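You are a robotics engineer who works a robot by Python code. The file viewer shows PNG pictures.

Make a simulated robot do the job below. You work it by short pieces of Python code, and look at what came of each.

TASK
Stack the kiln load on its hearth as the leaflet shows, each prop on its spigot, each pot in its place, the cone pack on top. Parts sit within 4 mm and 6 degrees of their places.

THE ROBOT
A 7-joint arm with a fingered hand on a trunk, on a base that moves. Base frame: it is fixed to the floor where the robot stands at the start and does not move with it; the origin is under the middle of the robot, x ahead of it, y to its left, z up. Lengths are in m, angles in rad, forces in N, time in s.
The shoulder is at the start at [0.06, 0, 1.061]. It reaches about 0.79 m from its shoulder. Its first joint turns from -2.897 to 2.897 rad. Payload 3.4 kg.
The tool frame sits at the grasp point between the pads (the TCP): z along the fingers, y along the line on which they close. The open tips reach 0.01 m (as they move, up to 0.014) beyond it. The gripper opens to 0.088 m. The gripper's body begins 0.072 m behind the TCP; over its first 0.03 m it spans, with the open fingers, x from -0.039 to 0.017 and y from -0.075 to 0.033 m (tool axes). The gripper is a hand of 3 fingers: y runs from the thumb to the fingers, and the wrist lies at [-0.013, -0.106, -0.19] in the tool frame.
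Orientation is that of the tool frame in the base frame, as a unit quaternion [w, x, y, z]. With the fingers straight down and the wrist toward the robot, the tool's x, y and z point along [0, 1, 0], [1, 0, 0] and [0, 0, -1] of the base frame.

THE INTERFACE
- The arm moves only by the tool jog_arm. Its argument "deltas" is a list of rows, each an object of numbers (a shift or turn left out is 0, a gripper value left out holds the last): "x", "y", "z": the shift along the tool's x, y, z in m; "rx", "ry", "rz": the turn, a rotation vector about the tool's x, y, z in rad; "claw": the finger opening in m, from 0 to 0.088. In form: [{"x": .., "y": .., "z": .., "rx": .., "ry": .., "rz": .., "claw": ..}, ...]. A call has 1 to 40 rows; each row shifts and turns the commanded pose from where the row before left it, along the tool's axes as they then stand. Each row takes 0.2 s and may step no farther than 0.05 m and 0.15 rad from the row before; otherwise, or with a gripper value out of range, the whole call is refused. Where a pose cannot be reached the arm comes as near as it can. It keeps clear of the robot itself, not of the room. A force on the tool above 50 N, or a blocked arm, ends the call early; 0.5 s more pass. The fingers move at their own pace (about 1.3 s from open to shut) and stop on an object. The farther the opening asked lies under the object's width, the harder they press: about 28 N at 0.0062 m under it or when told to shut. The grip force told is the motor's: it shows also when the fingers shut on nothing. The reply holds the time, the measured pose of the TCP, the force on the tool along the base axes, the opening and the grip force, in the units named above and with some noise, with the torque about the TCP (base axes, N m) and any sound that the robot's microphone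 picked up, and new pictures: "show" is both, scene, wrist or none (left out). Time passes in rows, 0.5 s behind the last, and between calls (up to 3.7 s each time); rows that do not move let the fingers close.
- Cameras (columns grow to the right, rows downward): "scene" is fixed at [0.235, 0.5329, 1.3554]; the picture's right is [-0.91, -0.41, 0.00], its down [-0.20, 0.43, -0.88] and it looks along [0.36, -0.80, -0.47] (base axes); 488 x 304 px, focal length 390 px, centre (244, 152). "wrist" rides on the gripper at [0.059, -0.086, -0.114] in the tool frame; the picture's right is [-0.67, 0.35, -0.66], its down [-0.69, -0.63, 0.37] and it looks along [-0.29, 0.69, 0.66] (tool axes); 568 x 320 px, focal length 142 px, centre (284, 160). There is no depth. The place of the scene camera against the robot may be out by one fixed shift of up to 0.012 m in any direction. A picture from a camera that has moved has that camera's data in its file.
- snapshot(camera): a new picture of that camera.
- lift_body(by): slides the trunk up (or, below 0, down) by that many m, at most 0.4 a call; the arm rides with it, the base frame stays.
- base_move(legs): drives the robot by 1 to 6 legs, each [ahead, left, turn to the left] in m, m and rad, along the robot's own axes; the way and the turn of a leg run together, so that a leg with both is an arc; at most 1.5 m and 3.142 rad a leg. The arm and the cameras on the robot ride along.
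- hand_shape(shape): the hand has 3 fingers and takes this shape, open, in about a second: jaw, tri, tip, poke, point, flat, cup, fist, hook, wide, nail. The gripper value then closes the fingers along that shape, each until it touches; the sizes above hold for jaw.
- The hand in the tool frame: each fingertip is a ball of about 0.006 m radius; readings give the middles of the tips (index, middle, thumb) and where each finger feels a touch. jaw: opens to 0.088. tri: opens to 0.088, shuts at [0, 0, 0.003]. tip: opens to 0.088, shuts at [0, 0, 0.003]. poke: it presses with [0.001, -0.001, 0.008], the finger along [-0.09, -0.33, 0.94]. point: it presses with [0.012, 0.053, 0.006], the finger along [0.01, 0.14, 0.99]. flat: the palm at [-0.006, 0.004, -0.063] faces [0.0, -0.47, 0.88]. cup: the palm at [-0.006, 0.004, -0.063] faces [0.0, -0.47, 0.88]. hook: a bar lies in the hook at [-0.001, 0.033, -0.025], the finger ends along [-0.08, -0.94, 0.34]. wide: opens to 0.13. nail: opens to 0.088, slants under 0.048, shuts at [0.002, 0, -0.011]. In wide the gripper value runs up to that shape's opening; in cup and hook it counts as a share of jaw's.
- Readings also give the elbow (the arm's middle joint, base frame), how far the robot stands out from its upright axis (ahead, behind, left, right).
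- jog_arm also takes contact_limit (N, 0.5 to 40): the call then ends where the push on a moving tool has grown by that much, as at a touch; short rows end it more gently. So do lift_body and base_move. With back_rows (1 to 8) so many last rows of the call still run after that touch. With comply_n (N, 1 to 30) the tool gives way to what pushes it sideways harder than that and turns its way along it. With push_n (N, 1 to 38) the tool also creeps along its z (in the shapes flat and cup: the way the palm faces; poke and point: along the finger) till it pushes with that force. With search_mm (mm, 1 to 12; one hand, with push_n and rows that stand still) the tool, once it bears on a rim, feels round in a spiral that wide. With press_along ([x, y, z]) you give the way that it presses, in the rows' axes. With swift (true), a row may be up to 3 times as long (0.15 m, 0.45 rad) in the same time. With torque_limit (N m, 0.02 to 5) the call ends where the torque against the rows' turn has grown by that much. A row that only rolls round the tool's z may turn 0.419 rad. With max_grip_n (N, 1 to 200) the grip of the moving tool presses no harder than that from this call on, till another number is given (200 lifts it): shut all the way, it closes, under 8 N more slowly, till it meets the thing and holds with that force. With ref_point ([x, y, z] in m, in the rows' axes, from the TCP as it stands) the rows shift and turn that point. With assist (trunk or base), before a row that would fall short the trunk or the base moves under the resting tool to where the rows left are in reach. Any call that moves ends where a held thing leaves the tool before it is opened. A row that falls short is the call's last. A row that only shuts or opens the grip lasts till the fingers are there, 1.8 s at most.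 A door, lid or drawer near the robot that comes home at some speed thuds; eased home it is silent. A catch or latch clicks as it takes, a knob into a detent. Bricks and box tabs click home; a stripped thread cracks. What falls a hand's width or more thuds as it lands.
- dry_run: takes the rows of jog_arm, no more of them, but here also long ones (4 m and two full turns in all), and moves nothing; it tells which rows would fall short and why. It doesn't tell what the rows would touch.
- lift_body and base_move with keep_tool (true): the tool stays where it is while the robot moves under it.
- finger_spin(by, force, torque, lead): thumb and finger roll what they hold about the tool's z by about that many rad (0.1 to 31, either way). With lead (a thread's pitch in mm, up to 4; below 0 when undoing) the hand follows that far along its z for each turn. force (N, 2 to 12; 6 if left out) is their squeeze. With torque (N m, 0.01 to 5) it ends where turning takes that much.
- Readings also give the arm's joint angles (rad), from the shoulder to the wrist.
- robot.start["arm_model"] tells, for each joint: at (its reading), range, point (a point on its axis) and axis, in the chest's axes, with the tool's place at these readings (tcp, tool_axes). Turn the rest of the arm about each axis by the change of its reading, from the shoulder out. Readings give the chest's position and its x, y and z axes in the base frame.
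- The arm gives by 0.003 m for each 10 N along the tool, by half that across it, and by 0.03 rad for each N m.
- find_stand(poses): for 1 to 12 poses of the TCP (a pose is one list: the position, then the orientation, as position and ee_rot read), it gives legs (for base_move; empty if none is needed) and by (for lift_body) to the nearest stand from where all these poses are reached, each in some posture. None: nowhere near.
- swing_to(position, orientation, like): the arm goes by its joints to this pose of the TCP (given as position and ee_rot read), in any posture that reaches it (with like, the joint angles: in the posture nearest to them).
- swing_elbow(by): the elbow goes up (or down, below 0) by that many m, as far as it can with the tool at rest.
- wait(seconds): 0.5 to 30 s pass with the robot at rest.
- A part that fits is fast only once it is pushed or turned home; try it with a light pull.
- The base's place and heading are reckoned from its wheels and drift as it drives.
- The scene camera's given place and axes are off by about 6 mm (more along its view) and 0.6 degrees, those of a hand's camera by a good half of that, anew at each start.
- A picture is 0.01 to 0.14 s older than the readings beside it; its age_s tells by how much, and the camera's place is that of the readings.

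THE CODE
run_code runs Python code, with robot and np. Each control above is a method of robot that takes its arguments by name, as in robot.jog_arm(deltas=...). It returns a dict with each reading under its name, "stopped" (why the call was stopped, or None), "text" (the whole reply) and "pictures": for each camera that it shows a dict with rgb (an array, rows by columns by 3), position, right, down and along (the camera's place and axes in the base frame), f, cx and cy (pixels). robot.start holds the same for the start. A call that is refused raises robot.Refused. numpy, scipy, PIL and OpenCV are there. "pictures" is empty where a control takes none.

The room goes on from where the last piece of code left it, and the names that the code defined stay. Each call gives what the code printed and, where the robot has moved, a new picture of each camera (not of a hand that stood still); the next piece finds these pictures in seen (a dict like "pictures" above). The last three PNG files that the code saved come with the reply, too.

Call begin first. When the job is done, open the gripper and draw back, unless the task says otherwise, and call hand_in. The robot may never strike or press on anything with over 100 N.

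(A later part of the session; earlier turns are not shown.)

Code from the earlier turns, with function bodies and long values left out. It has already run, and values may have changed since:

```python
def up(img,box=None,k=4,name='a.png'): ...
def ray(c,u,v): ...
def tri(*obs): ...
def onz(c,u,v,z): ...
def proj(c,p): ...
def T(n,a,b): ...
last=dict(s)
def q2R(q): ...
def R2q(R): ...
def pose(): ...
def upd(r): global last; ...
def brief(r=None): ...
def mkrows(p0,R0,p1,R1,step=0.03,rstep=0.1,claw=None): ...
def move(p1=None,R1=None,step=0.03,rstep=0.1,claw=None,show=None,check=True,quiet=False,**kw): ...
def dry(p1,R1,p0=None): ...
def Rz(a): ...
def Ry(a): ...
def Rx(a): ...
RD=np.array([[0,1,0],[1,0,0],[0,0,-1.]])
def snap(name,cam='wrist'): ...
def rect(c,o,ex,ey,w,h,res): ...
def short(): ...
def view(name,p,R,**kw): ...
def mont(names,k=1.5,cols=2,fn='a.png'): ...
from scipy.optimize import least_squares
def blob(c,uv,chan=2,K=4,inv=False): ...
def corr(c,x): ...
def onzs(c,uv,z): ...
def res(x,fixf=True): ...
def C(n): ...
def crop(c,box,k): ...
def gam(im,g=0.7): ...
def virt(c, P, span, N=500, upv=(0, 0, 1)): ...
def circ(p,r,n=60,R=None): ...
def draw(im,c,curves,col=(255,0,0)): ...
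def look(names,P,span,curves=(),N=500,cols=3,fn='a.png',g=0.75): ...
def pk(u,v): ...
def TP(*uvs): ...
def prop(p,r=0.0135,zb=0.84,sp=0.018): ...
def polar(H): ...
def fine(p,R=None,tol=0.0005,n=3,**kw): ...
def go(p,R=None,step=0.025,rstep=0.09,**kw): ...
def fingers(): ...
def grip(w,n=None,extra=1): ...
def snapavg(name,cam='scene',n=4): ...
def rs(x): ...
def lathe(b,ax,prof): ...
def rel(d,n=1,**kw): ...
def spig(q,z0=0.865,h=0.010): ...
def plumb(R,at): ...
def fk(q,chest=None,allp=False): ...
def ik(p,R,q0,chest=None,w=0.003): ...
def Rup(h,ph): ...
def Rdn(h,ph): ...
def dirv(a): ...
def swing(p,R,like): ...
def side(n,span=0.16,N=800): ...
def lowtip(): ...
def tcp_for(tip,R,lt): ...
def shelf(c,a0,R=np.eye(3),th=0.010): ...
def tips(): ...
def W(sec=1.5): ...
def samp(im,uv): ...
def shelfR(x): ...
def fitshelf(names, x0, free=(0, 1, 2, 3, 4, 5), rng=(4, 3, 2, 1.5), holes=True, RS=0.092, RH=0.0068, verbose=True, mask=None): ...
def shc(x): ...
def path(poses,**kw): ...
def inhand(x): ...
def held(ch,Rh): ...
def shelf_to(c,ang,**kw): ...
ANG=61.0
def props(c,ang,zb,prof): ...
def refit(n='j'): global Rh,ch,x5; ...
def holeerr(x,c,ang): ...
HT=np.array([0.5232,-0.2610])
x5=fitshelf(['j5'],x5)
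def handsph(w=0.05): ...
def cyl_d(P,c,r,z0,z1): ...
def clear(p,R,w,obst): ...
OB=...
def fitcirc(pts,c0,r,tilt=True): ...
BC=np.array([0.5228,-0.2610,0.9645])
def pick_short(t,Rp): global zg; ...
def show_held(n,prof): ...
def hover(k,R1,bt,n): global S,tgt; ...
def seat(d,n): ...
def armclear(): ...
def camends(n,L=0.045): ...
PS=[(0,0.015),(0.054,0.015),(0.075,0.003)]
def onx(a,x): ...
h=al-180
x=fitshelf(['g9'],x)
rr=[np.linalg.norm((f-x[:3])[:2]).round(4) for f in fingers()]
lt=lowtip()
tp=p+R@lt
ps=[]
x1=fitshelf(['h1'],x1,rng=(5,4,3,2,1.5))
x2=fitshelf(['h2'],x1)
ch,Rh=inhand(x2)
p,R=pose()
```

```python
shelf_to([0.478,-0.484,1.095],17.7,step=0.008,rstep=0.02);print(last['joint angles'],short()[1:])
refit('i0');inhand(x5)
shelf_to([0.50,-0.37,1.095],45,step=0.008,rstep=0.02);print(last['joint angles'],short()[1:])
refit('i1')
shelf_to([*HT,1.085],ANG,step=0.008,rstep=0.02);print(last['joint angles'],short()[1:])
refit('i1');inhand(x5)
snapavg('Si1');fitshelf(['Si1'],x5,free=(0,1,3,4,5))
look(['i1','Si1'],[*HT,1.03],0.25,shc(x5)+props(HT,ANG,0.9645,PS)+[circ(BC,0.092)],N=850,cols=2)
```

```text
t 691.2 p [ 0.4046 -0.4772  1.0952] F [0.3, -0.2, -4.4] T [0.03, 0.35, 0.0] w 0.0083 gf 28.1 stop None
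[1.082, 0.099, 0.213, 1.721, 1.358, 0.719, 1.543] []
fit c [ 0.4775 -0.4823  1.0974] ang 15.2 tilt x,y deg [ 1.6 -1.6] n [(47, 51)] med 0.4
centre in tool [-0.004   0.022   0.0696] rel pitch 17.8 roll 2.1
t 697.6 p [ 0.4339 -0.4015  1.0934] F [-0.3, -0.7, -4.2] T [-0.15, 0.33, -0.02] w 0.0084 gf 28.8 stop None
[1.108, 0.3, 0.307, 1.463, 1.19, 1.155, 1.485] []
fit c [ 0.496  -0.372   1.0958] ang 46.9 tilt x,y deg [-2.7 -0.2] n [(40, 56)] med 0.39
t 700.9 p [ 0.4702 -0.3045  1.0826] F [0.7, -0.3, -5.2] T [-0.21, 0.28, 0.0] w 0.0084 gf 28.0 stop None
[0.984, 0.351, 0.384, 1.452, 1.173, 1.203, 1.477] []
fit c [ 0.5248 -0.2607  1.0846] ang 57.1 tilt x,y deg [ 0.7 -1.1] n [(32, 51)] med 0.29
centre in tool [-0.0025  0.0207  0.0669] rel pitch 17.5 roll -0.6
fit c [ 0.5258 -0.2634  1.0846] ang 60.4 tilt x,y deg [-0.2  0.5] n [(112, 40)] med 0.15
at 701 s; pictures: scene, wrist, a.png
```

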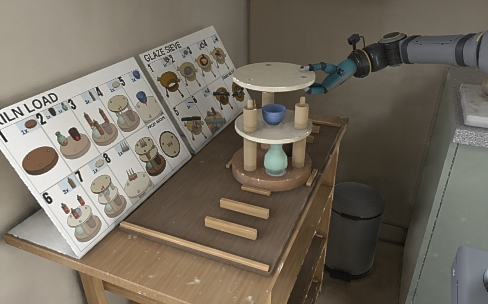

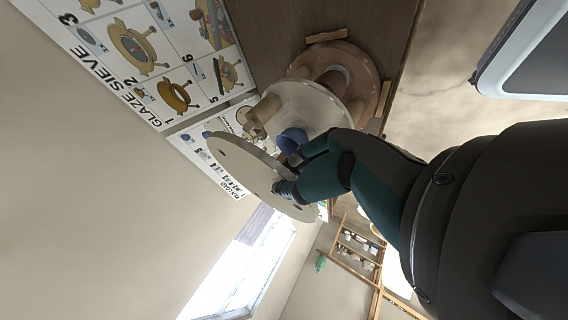

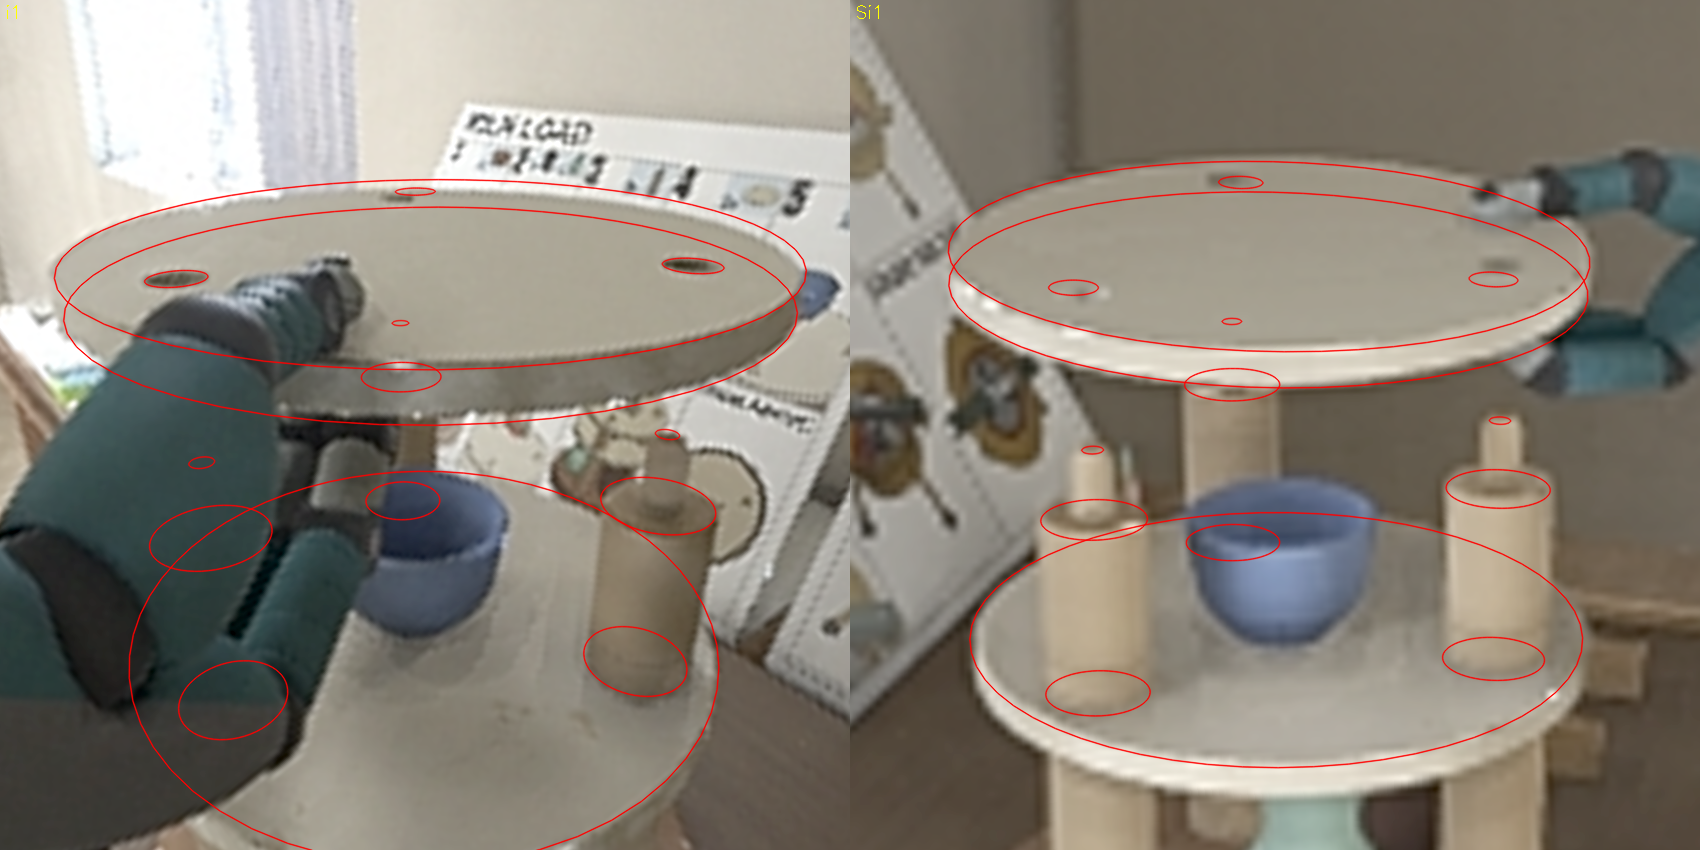

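```python
import inspect
def fitshelf(names,x0,free=(0,1,2,3,4,5),rng=(4,3,2,1.5),holes=True,RS=0.092,RH=0.0068,verbose=True,ret=False):
    x=np.array(x0,float);free=list(free)
    loc=[];nor=[];kind=[]
    for a in np.arange(0,360,3.): loc.append(RS*dirv(a));nor.append(dirv(a));kind.append(0)
    if holes:
        for k in range(3):
            for a in np.arange(0,360,18.): loc.append(0.068*dirv(120*k)+RH*dirv(a));nor.append(-dirv(a));kind.append(1)
    loc=np.array(loc);nor=np.array(nor);kind=np.array(kind)
    for rg in rng:
        M=[];sc=0
        for n in names:
            c=C(n);rgb=np.asarray(c['rgb']).astype(float);g=rgb.mean(2);R=shelfR(x)
            L=loc.copy();P=x[:3]+L@R.T;N=nor@R.T
            v=np.array(c['position'])-P;front=(N*v).sum(1)>0;above=(v@R[:,2])>0
            L[(kind==0)&(front==above),2]=-0.010
            P=x[:3]+L@R.T;Tn=np.cross(R[:,2],N)
            uv=proj(c,P);t2=proj(c,P+Tn*1e-4)-uv;n2=np.c_[t2[:,1],-t2[:,0]];n2/=np.linalg.norm(n2,axis=1)[:,None]
            sg=np.sign(((proj(c,P+N*1e-4)-uv)*n2).sum(1));n2*=sg[:,None]
            ss=np.arange(-rg,rg+.01,0.1)
            Q=uv[:,None]+ss[None,:,None]*n2[:,None]
            gr=samp(g,Q-0.6*n2[:,None])-samp(g,Q+0.6*n2[:,None]);ok=~np.isnan(gr).any(1);gr=np.nan_to_num(gr)
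            gr[kind==0]=abs(gr[kind==0])
            j=gr.argmax(1);e=uv+ss[j][:,None]*n2
            ins=np.stack([samp(rgb[...,k],e-2*n2) for k in range(3)],1)
            ok&=(gr.max(1)>12)&(j>0)&(j<len(ss)-1)&(ins[:,0]>0.92*ins[:,1])&(ins[:,2]>0.72*ins[:,0])&(ins[:,2]<0.99*ins[:,1])&(ins[:,0]>60)
            M.append((c,L[ok],e[ok],n2[ok],kind[ok]))
        def rf(z):
            y=x.copy();y[free]=z;R=shelfR(y)
            return np.concatenate([((proj(c,y[:3]+L@R.T)-e)*n2).sum(1) for c,L,e,n2,k in M])
        f=least_squares(rf,x[free],loss='cauchy',f_scale=0.4,x_scale=np.array([.001,.001,.001,1,.01,.01])[free]);x[free]=f.x
    sc=np.exp(-(f.fun/0.5)**2).sum()
    if verbose: print('fit c',x[:3],'ang %.1f'%x[3],'tilt x,y deg',np.degrees(x[4:]).round(1),'n',[(int((m[4]==0).sum()),int((m[4]==1).sum())) for m in M],'med',np.median(abs(f.fun)).round(2),'score',round(sc))
    return (x,sc) if ret else x
ch0,Rh0=np.array([-0.002,0.022,0.0687]),None
def refit(n='j',new=True):
    global ch,Rh,x5
    if new: snap(n)
    x0=held(ch,Rh);best=None
    for da in (-3,0,3):
        for dt in (0,0.02):
            y,sc=fitshelf([n],x0+[0,0,0,da,-dt*0.6,dt*0.8],verbose=False,ret=True)
            if best is None or sc>best[1]: best=(y,sc)
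    x5=fitshelf([n],best[0],rng=(2,1.5));p,R=pose();ch,Rh=R.T@(x5[:3]-p),R.T@shelfR(x5);return x5
refit('i1',False);inhand(x5)
xs=fitshelf(['Si1'],x5,free=(0,1,3,4,5));fitshelf(['i1','Si1'],x5)
look(['i1','Si1'],[*HT,1.03],0.25,shc(x5)+props(HT,ANG,0.9645,PS)+[circ(BC,0.092)],N=850,cols=2)
```

```text
fit c [ 0.5242 -0.26    1.0837] ang 60.6 tilt x,y deg [-0.1  0.4] n [(108, 53)] med 0.18 score 131
centre in tool [-0.0034  0.0215  0.0665] rel pitch 19.1 roll -0.4
fit c [ 0.5267 -0.2661  1.0837] ang 60.3 tilt x,y deg [-0.3  0.5] n [(115, 42)] med 0.2 score 118
fit c [ 0.5246 -0.263   1.0844] ang 60.8 tilt x,y deg [-0.2  0.6] n [(97, 43), (111, 41)] med 0.3 score 180
at 701 s; pictures: a.png
```

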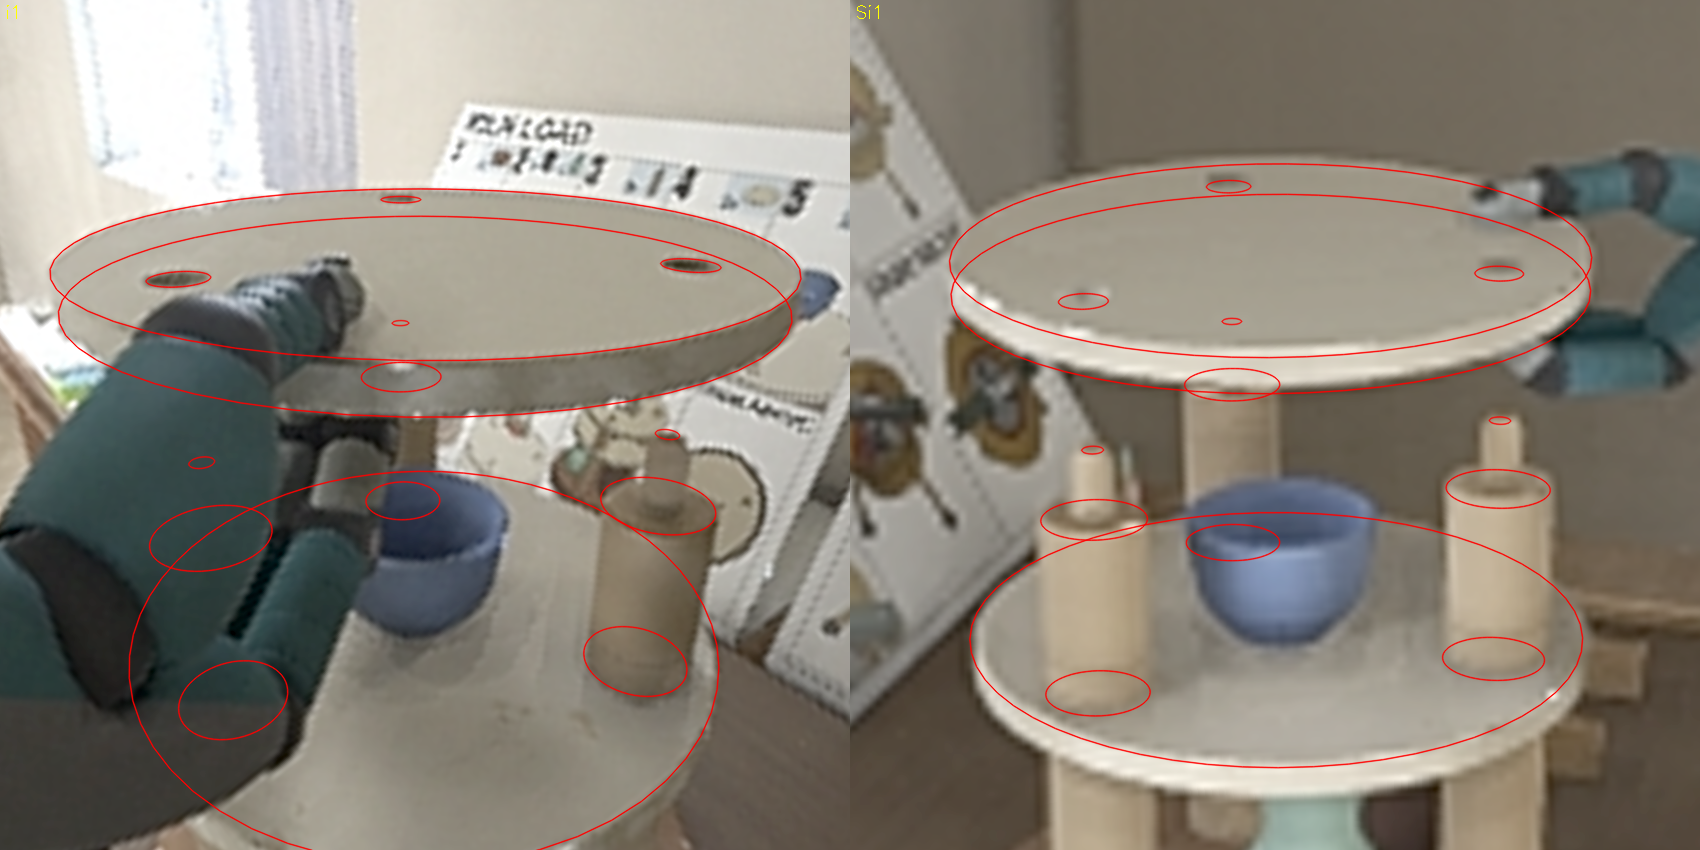

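```python
shelf_to([*HT,1.056],ANG,step=0.006,rstep=0.02,contact_limit=3);refit('j1');inhand(x5);print(holeerr(x5,HT,ANG))
snapavg('Sj1');fitshelf(['Sj1'],x5+[0,0,0.0015,0,0,0],free=(0,1,3,4,5))
xl=np.array([*HT,0.9645,61,0,0]);fitshelf(['j1'],xl,free=(0,1,2),holes=False);fitshelf(['Sj1'],xl,free=(0,1),holes=False)
look(['j1','Sj1'],[*HT,1.02],0.22,shc(x5)+props(HT,ANG,0.9645,PS)+[circ(BC,0.092)],N=850,cols=2)
```

```text
t 702.5 p [ 0.4697 -0.3046  1.0549] F [0.2, -1.1, -5.1] T [-0.21, 0.26, -0.01] w 0.0084 gf 27.9 stop None
fit c [ 0.5239 -0.2618  1.057 ] ang 60.7 tilt x,y deg [0.5 0. ] n [(93, 49)] med 0.19 score 104
centre in tool [-0.0012  0.0207  0.066 ] rel pitch 18.9 roll -0.4
[[ 0.001  -0.0009  1.0575]
 [ 0.0007 -0.0004  1.0571]
 [ 0.0004 -0.0009  1.0565]]
fit c [ 0.5233 -0.2605  1.0585] ang 61.0 tilt x,y deg [0.5 0.3] n [(112, 57)] med 0.19 score 135
fit c [ 0.5219 -0.2613  0.963 ] ang 61.0 tilt x,y deg [0. 0.] n [(37, 0)] med 0.15 score 27
fit c [ 0.5223 -0.2635  0.9645] ang 61.0 tilt x,y deg [0. 0.] n [(85, 0)] med 0.19 score 68
at 703 s; pictures: scene, wrist, a.png
```

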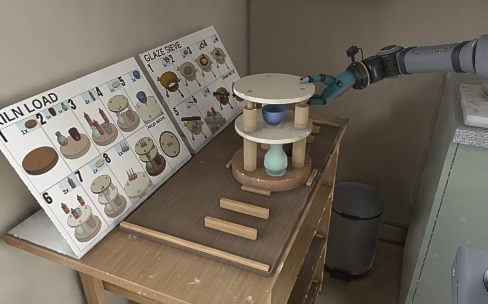

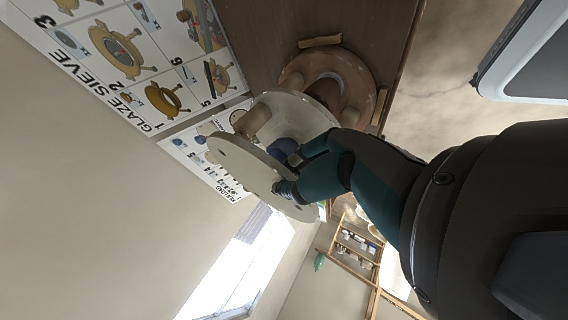

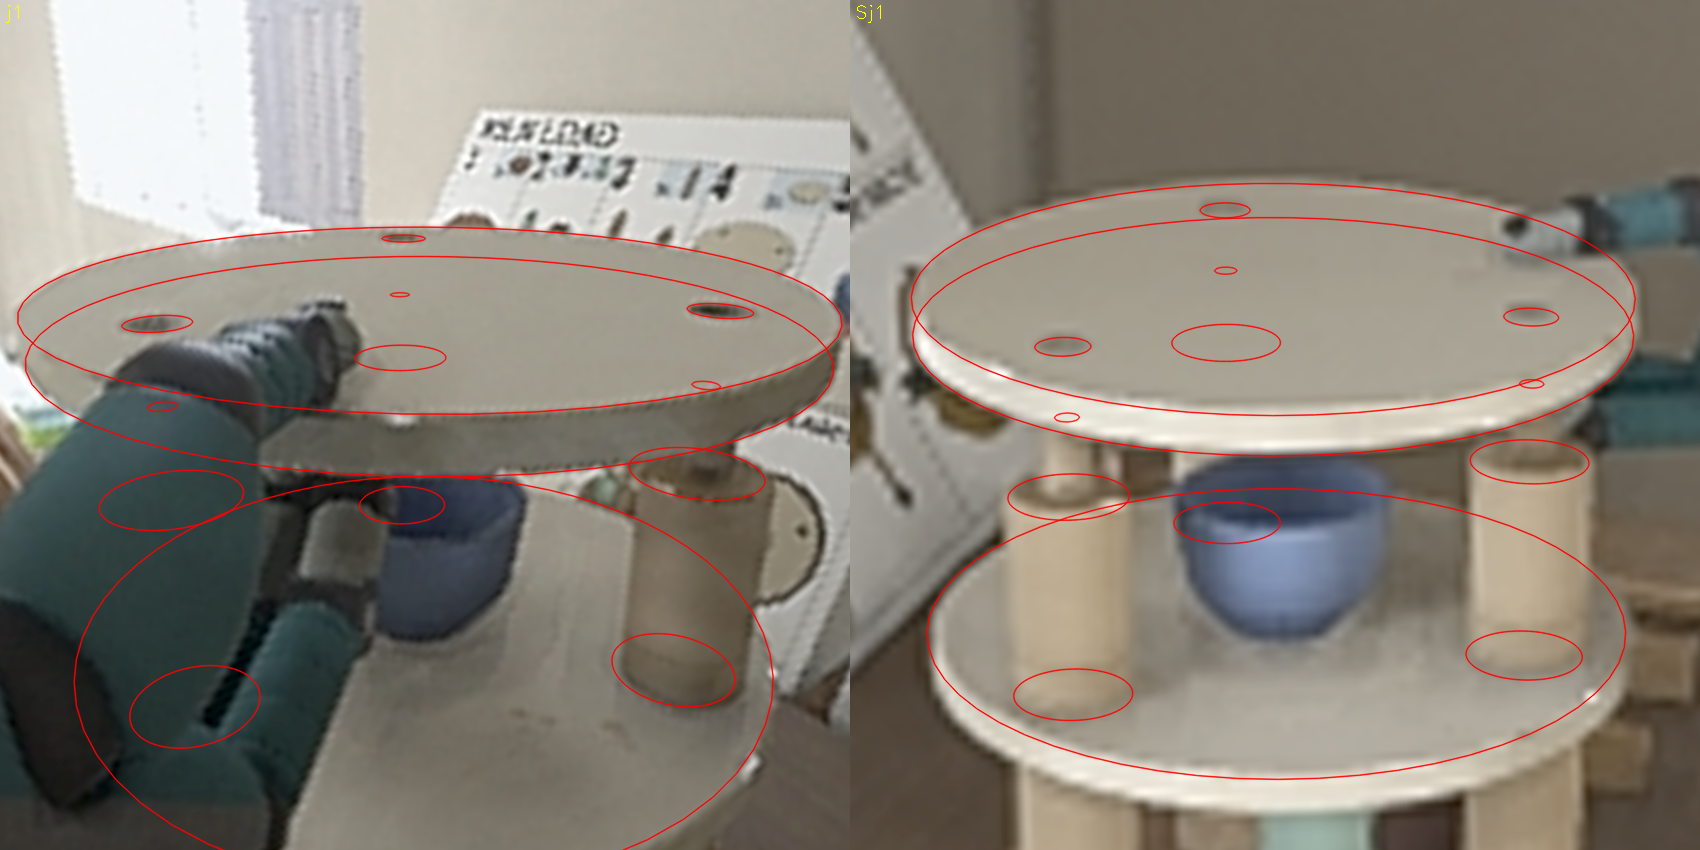

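```python
HT2=np.array([0.5233,-0.2614])
shelf_to([*HT2,1.051],ANG,step=0.003,rstep=0.02,contact_limit=2.5);refit('j2');print(holeerr(x5,HT2,ANG))
if not last['stopped'] and abs(holeerr(x5,HT2,ANG)[:,:2]).max()<0.002:
    rel([0,0,-0.010],5,contact_limit=2.5);W(1);refit('j3');print(holeerr(x5,HT2,ANG))
snap('j3');snapavg('Sj3')
look(['j3','Sj3'],[*HT,1.02],0.22,shc(x5)[:2],N=850,cols=2)
```

```text
t 703.5 p [ 0.4689 -0.3057  1.0492] F [0.0, -0.3, -5.2] T [-0.24, 0.29, -0.02] w 0.0084 gf 28.6 stop None
fit c [ 0.5225 -0.2606  1.0518] ang 62.2 tilt x,y deg [-0.2 -0. ] n [(94, 50)] med 0.22 score 99
[[-0.0021  0.0015  1.0516]
 [-0.0008 -0.0006  1.0518]
 [ 0.0004  0.0015  1.052 ]]
at 704 s; pictures: scene, wrist, a.png
```

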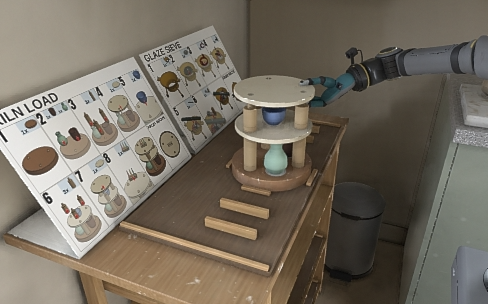

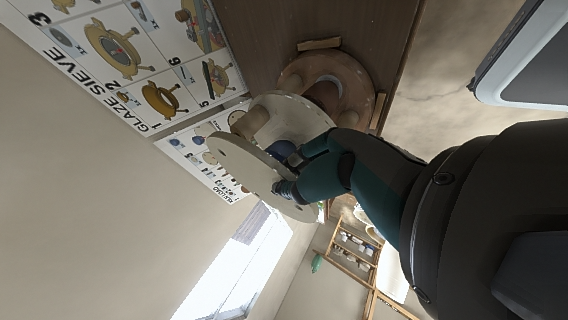

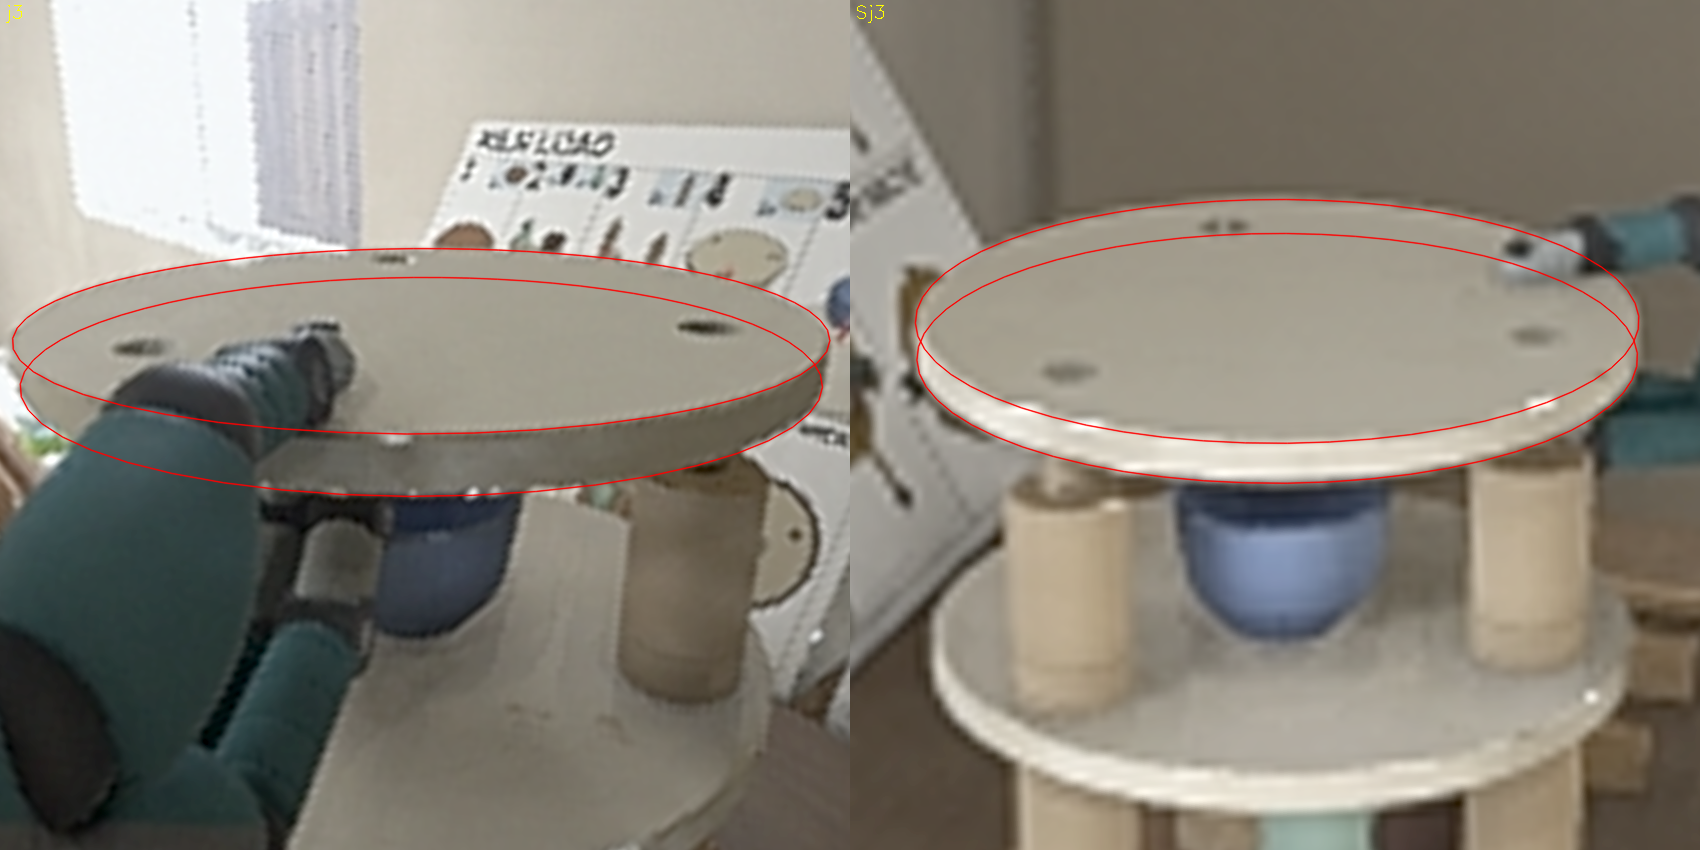

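```python
for i in range(5):
    refit('j2');e=holeerr(x5,HT2,ANG);m=np.linalg.norm(e[:,:2],axis=1).max();print('max err',round(m,4))
    if m<0.0013: break
    shelf_to([*HT2,1.0515],ANG,step=0.003,rstep=0.02,contact_limit=2.5)
if m<0.0016:
    rel([0,0,-0.011],5,contact_limit=2.5);W(1);refit('j3');print(holeerr(x5,HT2,ANG))
snap('j3');snapavg('Sj3')
look(['j3','Sj3'],[*HT,1.02],0.22,shc(x5)[:2],N=850,cols=2)
```

```text
fit c [ 0.5225 -0.2604  1.0518] ang 62.2 tilt x,y deg [-0.2 -0. ] n [(94, 52)] med 0.23 score 97
max err 0.0026
t 704.5 p [ 0.4691 -0.3058  1.0478] F [-0.3, 0.1, -4.8] T [-0.2, 0.27, -0.01] w 0.0084 gf 27.4 stop None
fit c [ 0.5239 -0.2618  1.0509] ang 60.8 tilt x,y deg [0.7 0.9] n [(104, 58)] med 0.22 score 110
max err 0.001
t 706.1 p [ 0.4689 -0.3047  1.0381] F [0.3, 0.9, -4.7] T [-0.23, 0.26, 0.0] w 0.0084 gf 27.6 stop None
meanF [-0.17, 0.0, -4.89] T [-0.25, 0.29, 0.01] p [0.4688, -0.3048, 1.0379] w 0.0084 gf 27.7
fit c [ 0.5243 -0.2611  1.0387] ang 60.9 tilt x,y deg [0.8 0.8] n [(98, 54)] med 0.21 score 106
[[0.0011 0.0003 1.039 ]
 [0.001  0.0005 1.0396]
 [0.0009 0.0003 1.0373]]
at 707 s; pictures: scene, wrist, a.png
```

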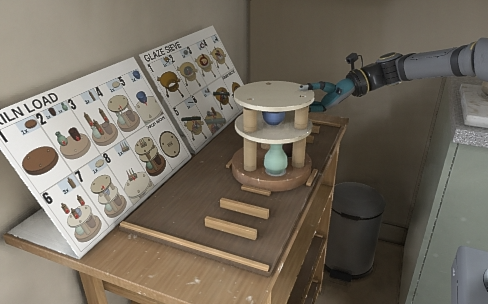

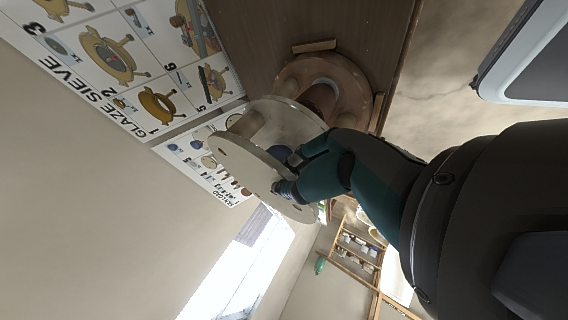

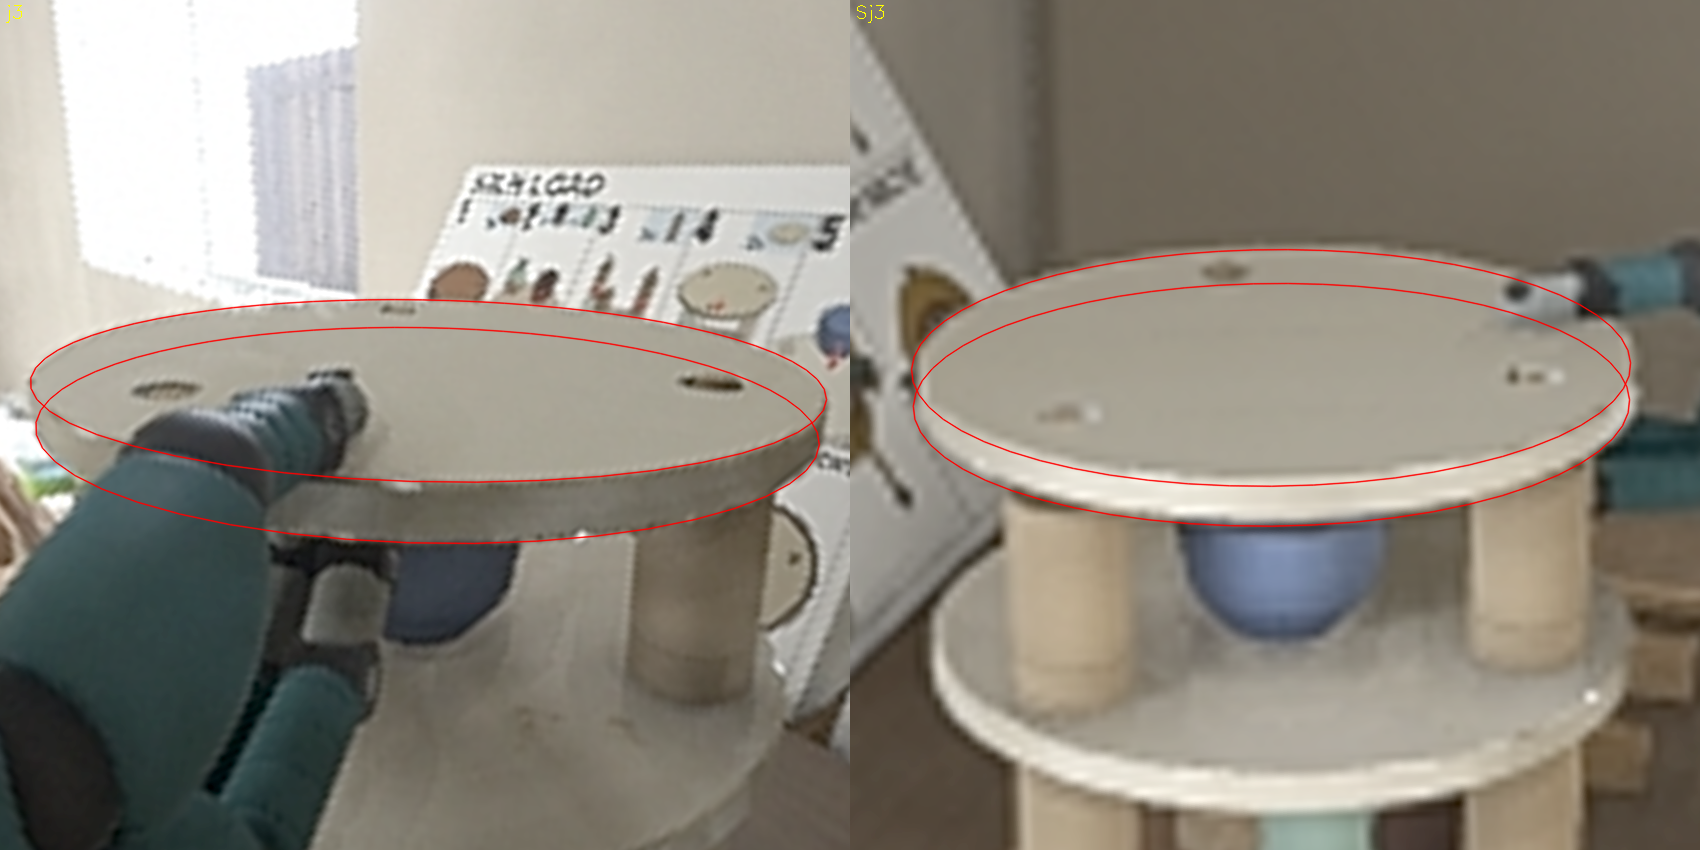

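```python
print(pose())
W(1)
r=rel([0,0,-0.006],4,contact_limit=2.5)
print(W(1))
print(pose())
```

```text
(array([ 0.4688, -0.3048,  1.0379]), array([[ 0.6003,  0.2521,  0.759 ],
       [-0.7997,  0.2013,  0.5656],
       [-0.0102, -0.9465,  0.3224]]))
meanF [0.05, -0.05, -5.17] T [-0.27, 0.3, 0.01] p [0.4688, -0.3048, 1.0379] w 0.0079 gf 27.5
t 709.4 p [ 0.4683 -0.3059  1.0318] F [-0.1, -0.1, -6.1] T [-0.22, 0.3, 0.02] w 0.0085 gf 27.4 stop None
meanF [0.06, -0.09, -4.89] T [-0.2, 0.27, -0.02] p [0.4683, -0.3059, 1.0315] w 0.0085 gf 28.1
[ 0.06 -0.09 -4.89]
(array([ 0.4683, -0.3059,  1.0315]), array([[ 0.5987,  0.2542,  0.7596],
       [-0.8009,  0.2017,  0.5638],
       [-0.0099, -0.9459,  0.3243]]))
at 710 s; pictures: scene, wrist
```

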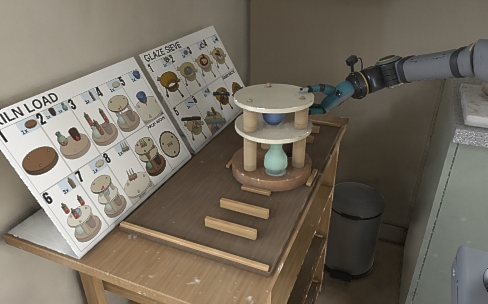

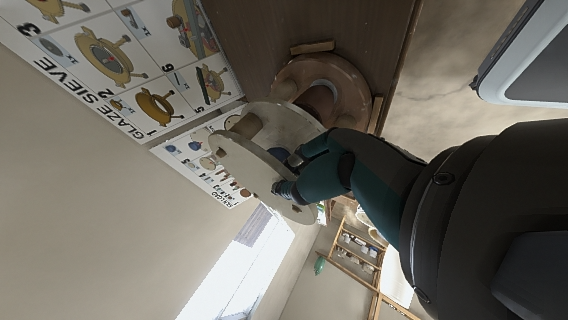

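```python
r=rel([0,0,-0.004],4,contact_limit=3.5)
print(W(1))
print(pose()[0])
```

```text
t 711.6 p [ 0.469  -0.3049  1.0267] F [-0.1, -0.1, -4.3] T [-0.24, 0.21, 0.01] w 0.0084 gf 28.0 stop None
meanF [0.03, 0.09, -4.29] T [-0.25, 0.21, 0.02] p [0.469, -0.3049, 1.0265] w 0.0085 gf 28.3
[ 0.03  0.09 -4.29]
[ 0.469  -0.3049  1.0265]
at 713 s; pictures: scene, wrist
```

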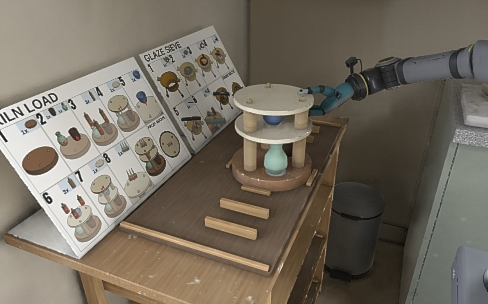

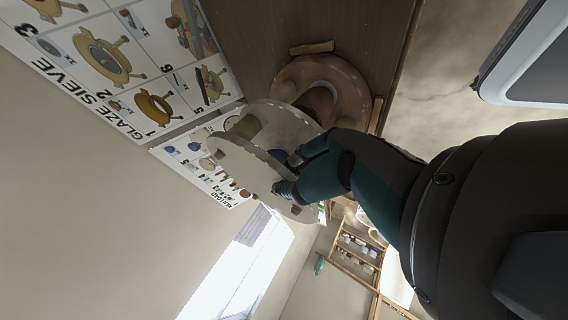

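```python
r=rel([0,0,-0.0015],3,contact_limit=3.5)
print(W(1))
print(pose()[0])
import inspect
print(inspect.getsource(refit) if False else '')
try:
    print(refit('Sb9'))
except Exception as e:
    print('err',e)
```

```text
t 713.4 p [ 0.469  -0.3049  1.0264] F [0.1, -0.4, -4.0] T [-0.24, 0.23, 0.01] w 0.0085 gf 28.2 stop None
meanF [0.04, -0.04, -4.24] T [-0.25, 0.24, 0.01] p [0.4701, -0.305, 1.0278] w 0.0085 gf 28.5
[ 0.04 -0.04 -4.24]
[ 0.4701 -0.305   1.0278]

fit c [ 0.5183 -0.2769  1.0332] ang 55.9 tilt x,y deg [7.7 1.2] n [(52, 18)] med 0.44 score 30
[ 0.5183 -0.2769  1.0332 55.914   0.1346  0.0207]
at 714 s; pictures: scene, wrist
```

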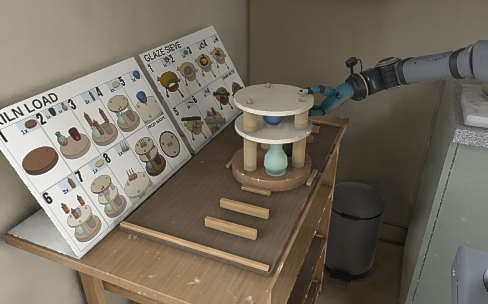

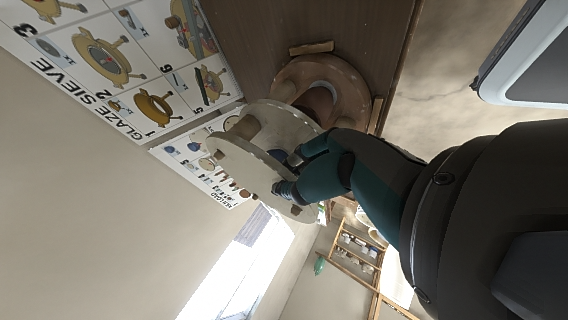

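```python
snap('wb9'); snapavg('Sb9')
x0=np.array([0.5235,-0.261,1.028,61,0,0])
try:
    xa=fitshelf(['wb9'],x0); print(xa)
    xb_=fitshelf(['wb9','Sb9'],x0); print(xb_)
    look(['wb9','Sb9'],xb_[:3],0.11,shc(xb_))
except Exception as e:
    import traceback; traceback.print_exc()
print(pose()[0], tips())
```

```text
fit c [ 0.5232 -0.2624  1.0309] ang 59.9 tilt x,y deg [ 0.6 -0.3] n [(86, 43)] med 0.2 score 91
[ 0.5232 -0.2624  1.0309 59.9442  0.0104 -0.0059]
fit c [ 0.5235 -0.262   1.0307] ang 60.4 tilt x,y deg [ 0.7 -0.2] n [(90, 41), (116, 54)] med 0.21 score 212
[ 0.5235 -0.262   1.0307 60.4368  0.0115 -0.004 ]
['mean force: [0.04, -0.04, -4.24]', 'fingertips: [[0.0048, 0.0117, 0.0029], [-0.0113, 0.014, 0.0033], [-0.0006, -0.0051, 0.0026]]', 'touch: [[0.0053, 0.0099, 0.0039], [-0.0133, 0.0109, 0.0071], [-0.0016, -0.0017, 0.0008]]']
[ 0.4701 -0.305   1.0278] None
at 714 s; pictures: a.png
```

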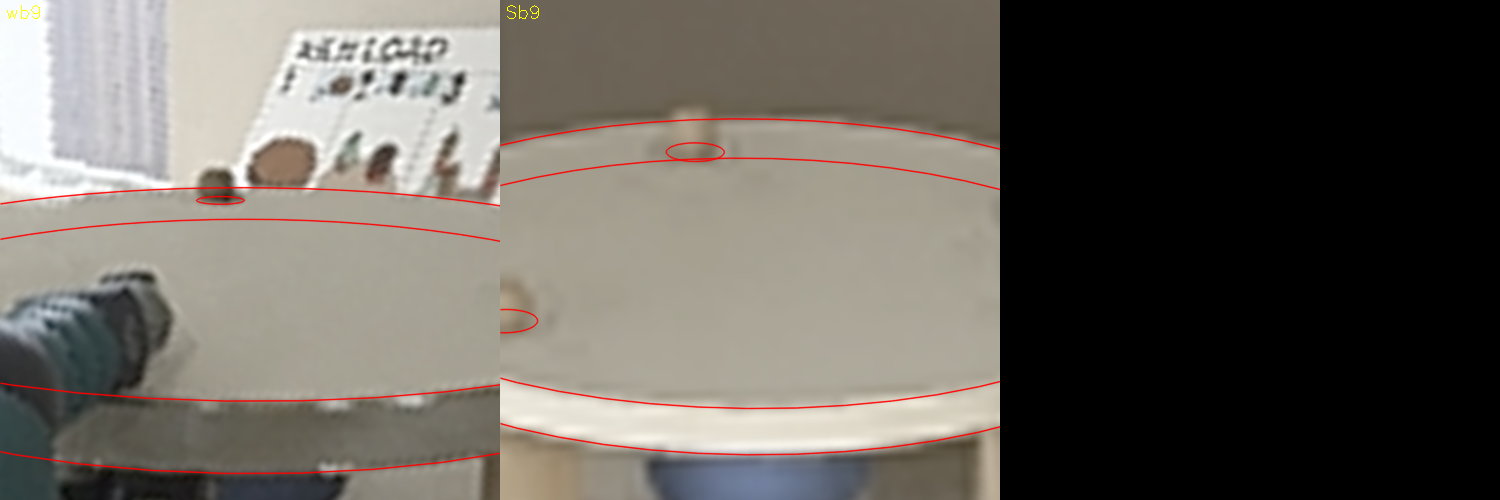

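```python
r=rel([0,0,-0.003],3,contact_limit=3.5)
print(W(1))
snap('wb10')
xa=fitshelf(['wb10'],x0); print(xa)
```

```text
t 715.6 p [ 0.47   -0.3049  1.0273] F [1.0, 0.9, -1.3] T [-0.2, 0.21, -0.02] w 0.0085 gf 27.9 stop stopped in row 3: the force on the tool changed by as much as was asked; the commanded pose now lies on the row's line, as far along as the tool got
meanF [0.48, -0.36, -2.47] T [-0.21, 0.19, 0.0] p [0.47, -0.3049, 1.0273] w 0.0085 gf 28.1
[ 0.48 -0.36 -2.47]
fit c [ 0.524  -0.2607  1.0297] ang 60.0 tilt x,y deg [ 0.6 -0.4] n [(87, 47)] med 0.21 score 94
[ 0.524  -0.2607  1.0297 60.0352  0.0113 -0.0064]
at 717 s; pictures: scene, wrist
```

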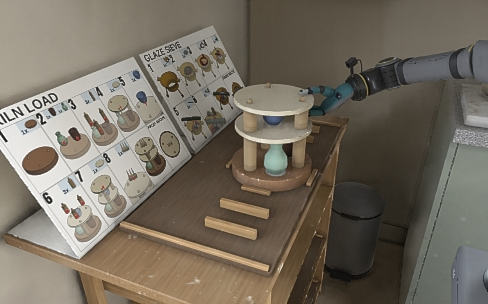

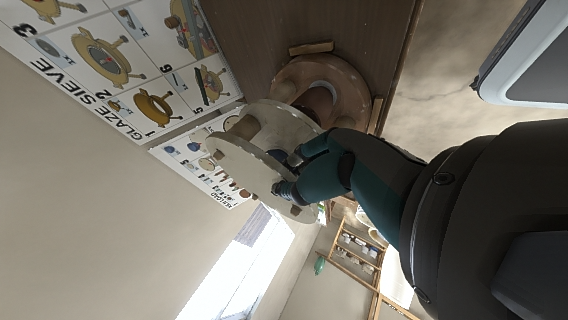

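```python
grip(0.023,None,3)
print(W(1)); tips()
snap('wb11')
xa=fitshelf(['wb11'],x0); print(xa)
```

```text
t 718.4 p [ 0.468  -0.3056  1.0266] F [0.1, -0.3, 0.3] T [0.0, -0.01, 0.01] w 0.0245 gf 0.1 stop None
['fingertips: [[0.0051, 0.0177, 0.0027], [-0.0099, 0.017, 0.0032], [-0.0001, -0.0188, 0.0022]]']
meanF [-0.1, -0.03, 0.26] T [-0.01, 0.02, 0.02] p [0.468, -0.3056, 1.0267] w 0.0245 gf 0.0
[-0.1  -0.03  0.26]
['mean force: [-0.1, -0.03, 0.26]', 'fingertips: [[0.0051, 0.0177, 0.0027], [-0.0099, 0.017, 0.0032], [-0.0001, -0.0188, 0.0022]]']
fit c [ 0.5247 -0.2598  1.029 ] ang 60.2 tilt x,y deg [0.1 0.1] n [(82, 32)] med 0.19 score 84
[ 0.5247 -0.2598  1.029  60.2063  0.0017  0.0012]
at 719 s; pictures: scene, wrist
```

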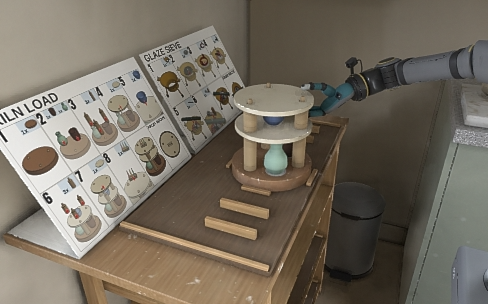

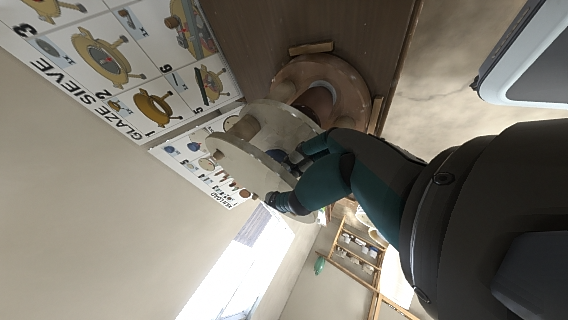

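```python
r=rel(0.03*dirv(216.5),8,contact_limit=2)
tips()
if r is None or last.get('stopped') is None:
    r=rel(0.06*dirv(216.5),5)
print(pose()[0])
```

```text
t 721.6 p [ 0.4461 -0.3224  1.026 ] F [-0.7, -0.2, -0.6] T [-0.02, 0.01, -0.02] w 0.0245 gf 0.0 stop None
['fingertips: [[0.0051, 0.0177, 0.0027], [-0.0099, 0.017, 0.0032], [-0.0001, -0.0188, 0.0022]]']
t 723.2 p [ 0.3968 -0.3569  1.0268] F [-0.4, -0.7, 0.6] T [-0.02, 0.0, 0.03] w 0.0245 gf 0.1 stop None
[ 0.3968 -0.3569  1.0268]
at 723 s; pictures: scene, wrist
```

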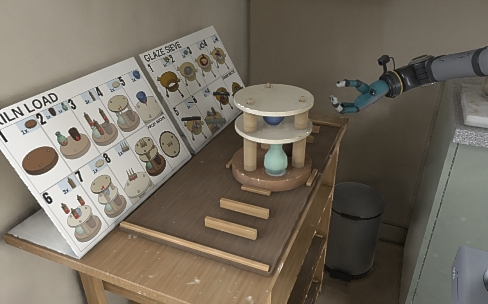

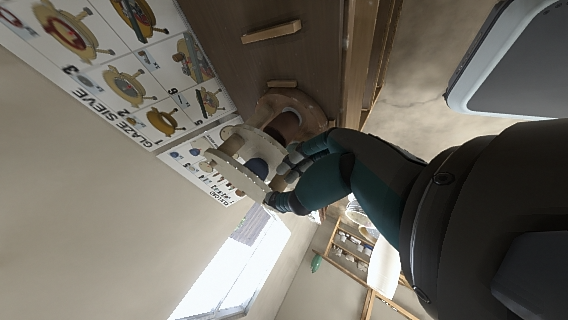

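```python
print(last['text'])
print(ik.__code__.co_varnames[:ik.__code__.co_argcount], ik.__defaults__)
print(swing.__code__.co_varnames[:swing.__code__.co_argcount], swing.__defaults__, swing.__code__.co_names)
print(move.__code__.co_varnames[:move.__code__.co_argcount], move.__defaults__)
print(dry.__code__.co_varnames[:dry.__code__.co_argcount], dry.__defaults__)
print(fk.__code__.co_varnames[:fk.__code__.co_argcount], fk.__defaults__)
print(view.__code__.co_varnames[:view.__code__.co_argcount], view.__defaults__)
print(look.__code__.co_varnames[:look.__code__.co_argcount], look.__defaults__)
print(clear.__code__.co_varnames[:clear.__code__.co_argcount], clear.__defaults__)
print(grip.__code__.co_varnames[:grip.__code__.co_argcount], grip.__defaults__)
print(OB)
print(RD)
```

```text
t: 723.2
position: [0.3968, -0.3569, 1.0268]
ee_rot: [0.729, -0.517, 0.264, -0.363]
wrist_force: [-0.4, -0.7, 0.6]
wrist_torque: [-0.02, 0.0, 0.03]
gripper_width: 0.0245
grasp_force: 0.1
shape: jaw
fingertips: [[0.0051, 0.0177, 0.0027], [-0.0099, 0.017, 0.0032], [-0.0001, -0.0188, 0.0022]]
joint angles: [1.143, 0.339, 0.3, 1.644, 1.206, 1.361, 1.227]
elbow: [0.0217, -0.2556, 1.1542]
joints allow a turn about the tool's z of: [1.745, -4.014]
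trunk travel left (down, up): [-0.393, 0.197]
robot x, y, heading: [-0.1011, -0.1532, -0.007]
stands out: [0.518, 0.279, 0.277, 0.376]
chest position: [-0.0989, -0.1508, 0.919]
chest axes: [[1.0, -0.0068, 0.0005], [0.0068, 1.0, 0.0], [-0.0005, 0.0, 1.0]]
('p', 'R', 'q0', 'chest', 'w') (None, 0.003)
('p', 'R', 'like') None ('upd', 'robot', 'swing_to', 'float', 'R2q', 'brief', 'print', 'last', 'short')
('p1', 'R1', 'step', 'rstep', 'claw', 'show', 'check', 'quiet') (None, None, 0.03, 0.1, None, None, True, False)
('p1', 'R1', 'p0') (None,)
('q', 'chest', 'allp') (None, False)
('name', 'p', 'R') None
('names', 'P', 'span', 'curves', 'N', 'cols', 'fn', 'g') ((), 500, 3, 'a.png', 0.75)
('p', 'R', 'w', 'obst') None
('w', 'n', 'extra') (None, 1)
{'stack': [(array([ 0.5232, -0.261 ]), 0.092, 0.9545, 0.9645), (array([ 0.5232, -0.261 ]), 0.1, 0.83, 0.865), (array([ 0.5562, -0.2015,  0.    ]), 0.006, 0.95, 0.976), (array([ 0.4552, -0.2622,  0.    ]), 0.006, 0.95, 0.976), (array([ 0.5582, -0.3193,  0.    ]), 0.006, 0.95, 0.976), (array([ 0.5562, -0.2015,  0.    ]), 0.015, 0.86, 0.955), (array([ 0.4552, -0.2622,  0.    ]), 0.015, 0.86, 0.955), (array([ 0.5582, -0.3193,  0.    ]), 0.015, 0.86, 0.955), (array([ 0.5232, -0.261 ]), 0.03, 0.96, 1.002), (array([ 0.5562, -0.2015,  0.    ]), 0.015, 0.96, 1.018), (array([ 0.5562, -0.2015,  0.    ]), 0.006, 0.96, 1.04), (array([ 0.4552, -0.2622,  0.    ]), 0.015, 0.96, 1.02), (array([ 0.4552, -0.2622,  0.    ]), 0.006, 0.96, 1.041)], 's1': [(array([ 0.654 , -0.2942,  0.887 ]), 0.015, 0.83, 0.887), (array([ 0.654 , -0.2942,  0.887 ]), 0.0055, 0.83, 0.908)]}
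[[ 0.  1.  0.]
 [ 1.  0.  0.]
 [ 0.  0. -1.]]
at 723 s; pictures: none, as the robot has not moved
```

```python
r=robot.lift_body(by=0.10); upd(r); brief(r) if False else None
print(pose()[0], last['text'].split('\n')[-3:])
p,R=pose()
move(p+np.array([-0.03,0.03,0.08]),R)
print(last['text'])
```

```text
[ 0.3971 -0.3573  1.1259] ['stands out: [0.517, 0.279, 0.277, 0.377]', 'chest position: [-0.0992, -0.149, 1.0185]', 'chest axes: [[1.0, -0.0068, 0.0005], [0.0068, 1.0, 0.0], [-0.0005, 0.0, 1.0]]']
t 727.2 p [ 0.3654 -0.3287  1.2069] F [0.8, -0.8, -0.3] T [0.02, 0.02, 0.04] w 0.0245 gf 0.0 stop None
t: 727.2
position: [0.3654, -0.3287, 1.2069]
ee_rot: [0.73, -0.518, 0.262, -0.362]
wrist_force: [0.8, -0.8, -0.3]
wrist_torque: [0.02, 0.02, 0.04]
gripper_width: 0.0245
grasp_force: 0.0
shape: jaw
fingertips: [[0.0051, 0.0177, 0.0027], [-0.0099, 0.017, 0.0032], [-0.0001, -0.0188, 0.0022]]
joint angles: [1.178, 0.11, 0.284, 1.667, 1.236, 1.482, 1.398]
elbow: [-0.0067, -0.2032, 1.2736]
joints allow a turn about the tool's z of: [1.745, -4.014]
trunk travel left (down, up): [-0.493, 0.097]
robot x, y, heading: [-0.1011, -0.1532, -0.007]
stands out: [0.485, 0.279, 0.277, 0.345]
chest position: [-0.0992, -0.1489, 1.0185]
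chest axes: [[1.0, -0.0068, 0.0005], [0.0068, 1.0, -0.0001], [-0.0005, 0.0001, 1.0]]
at 727 s; pictures: scene, wrist
```

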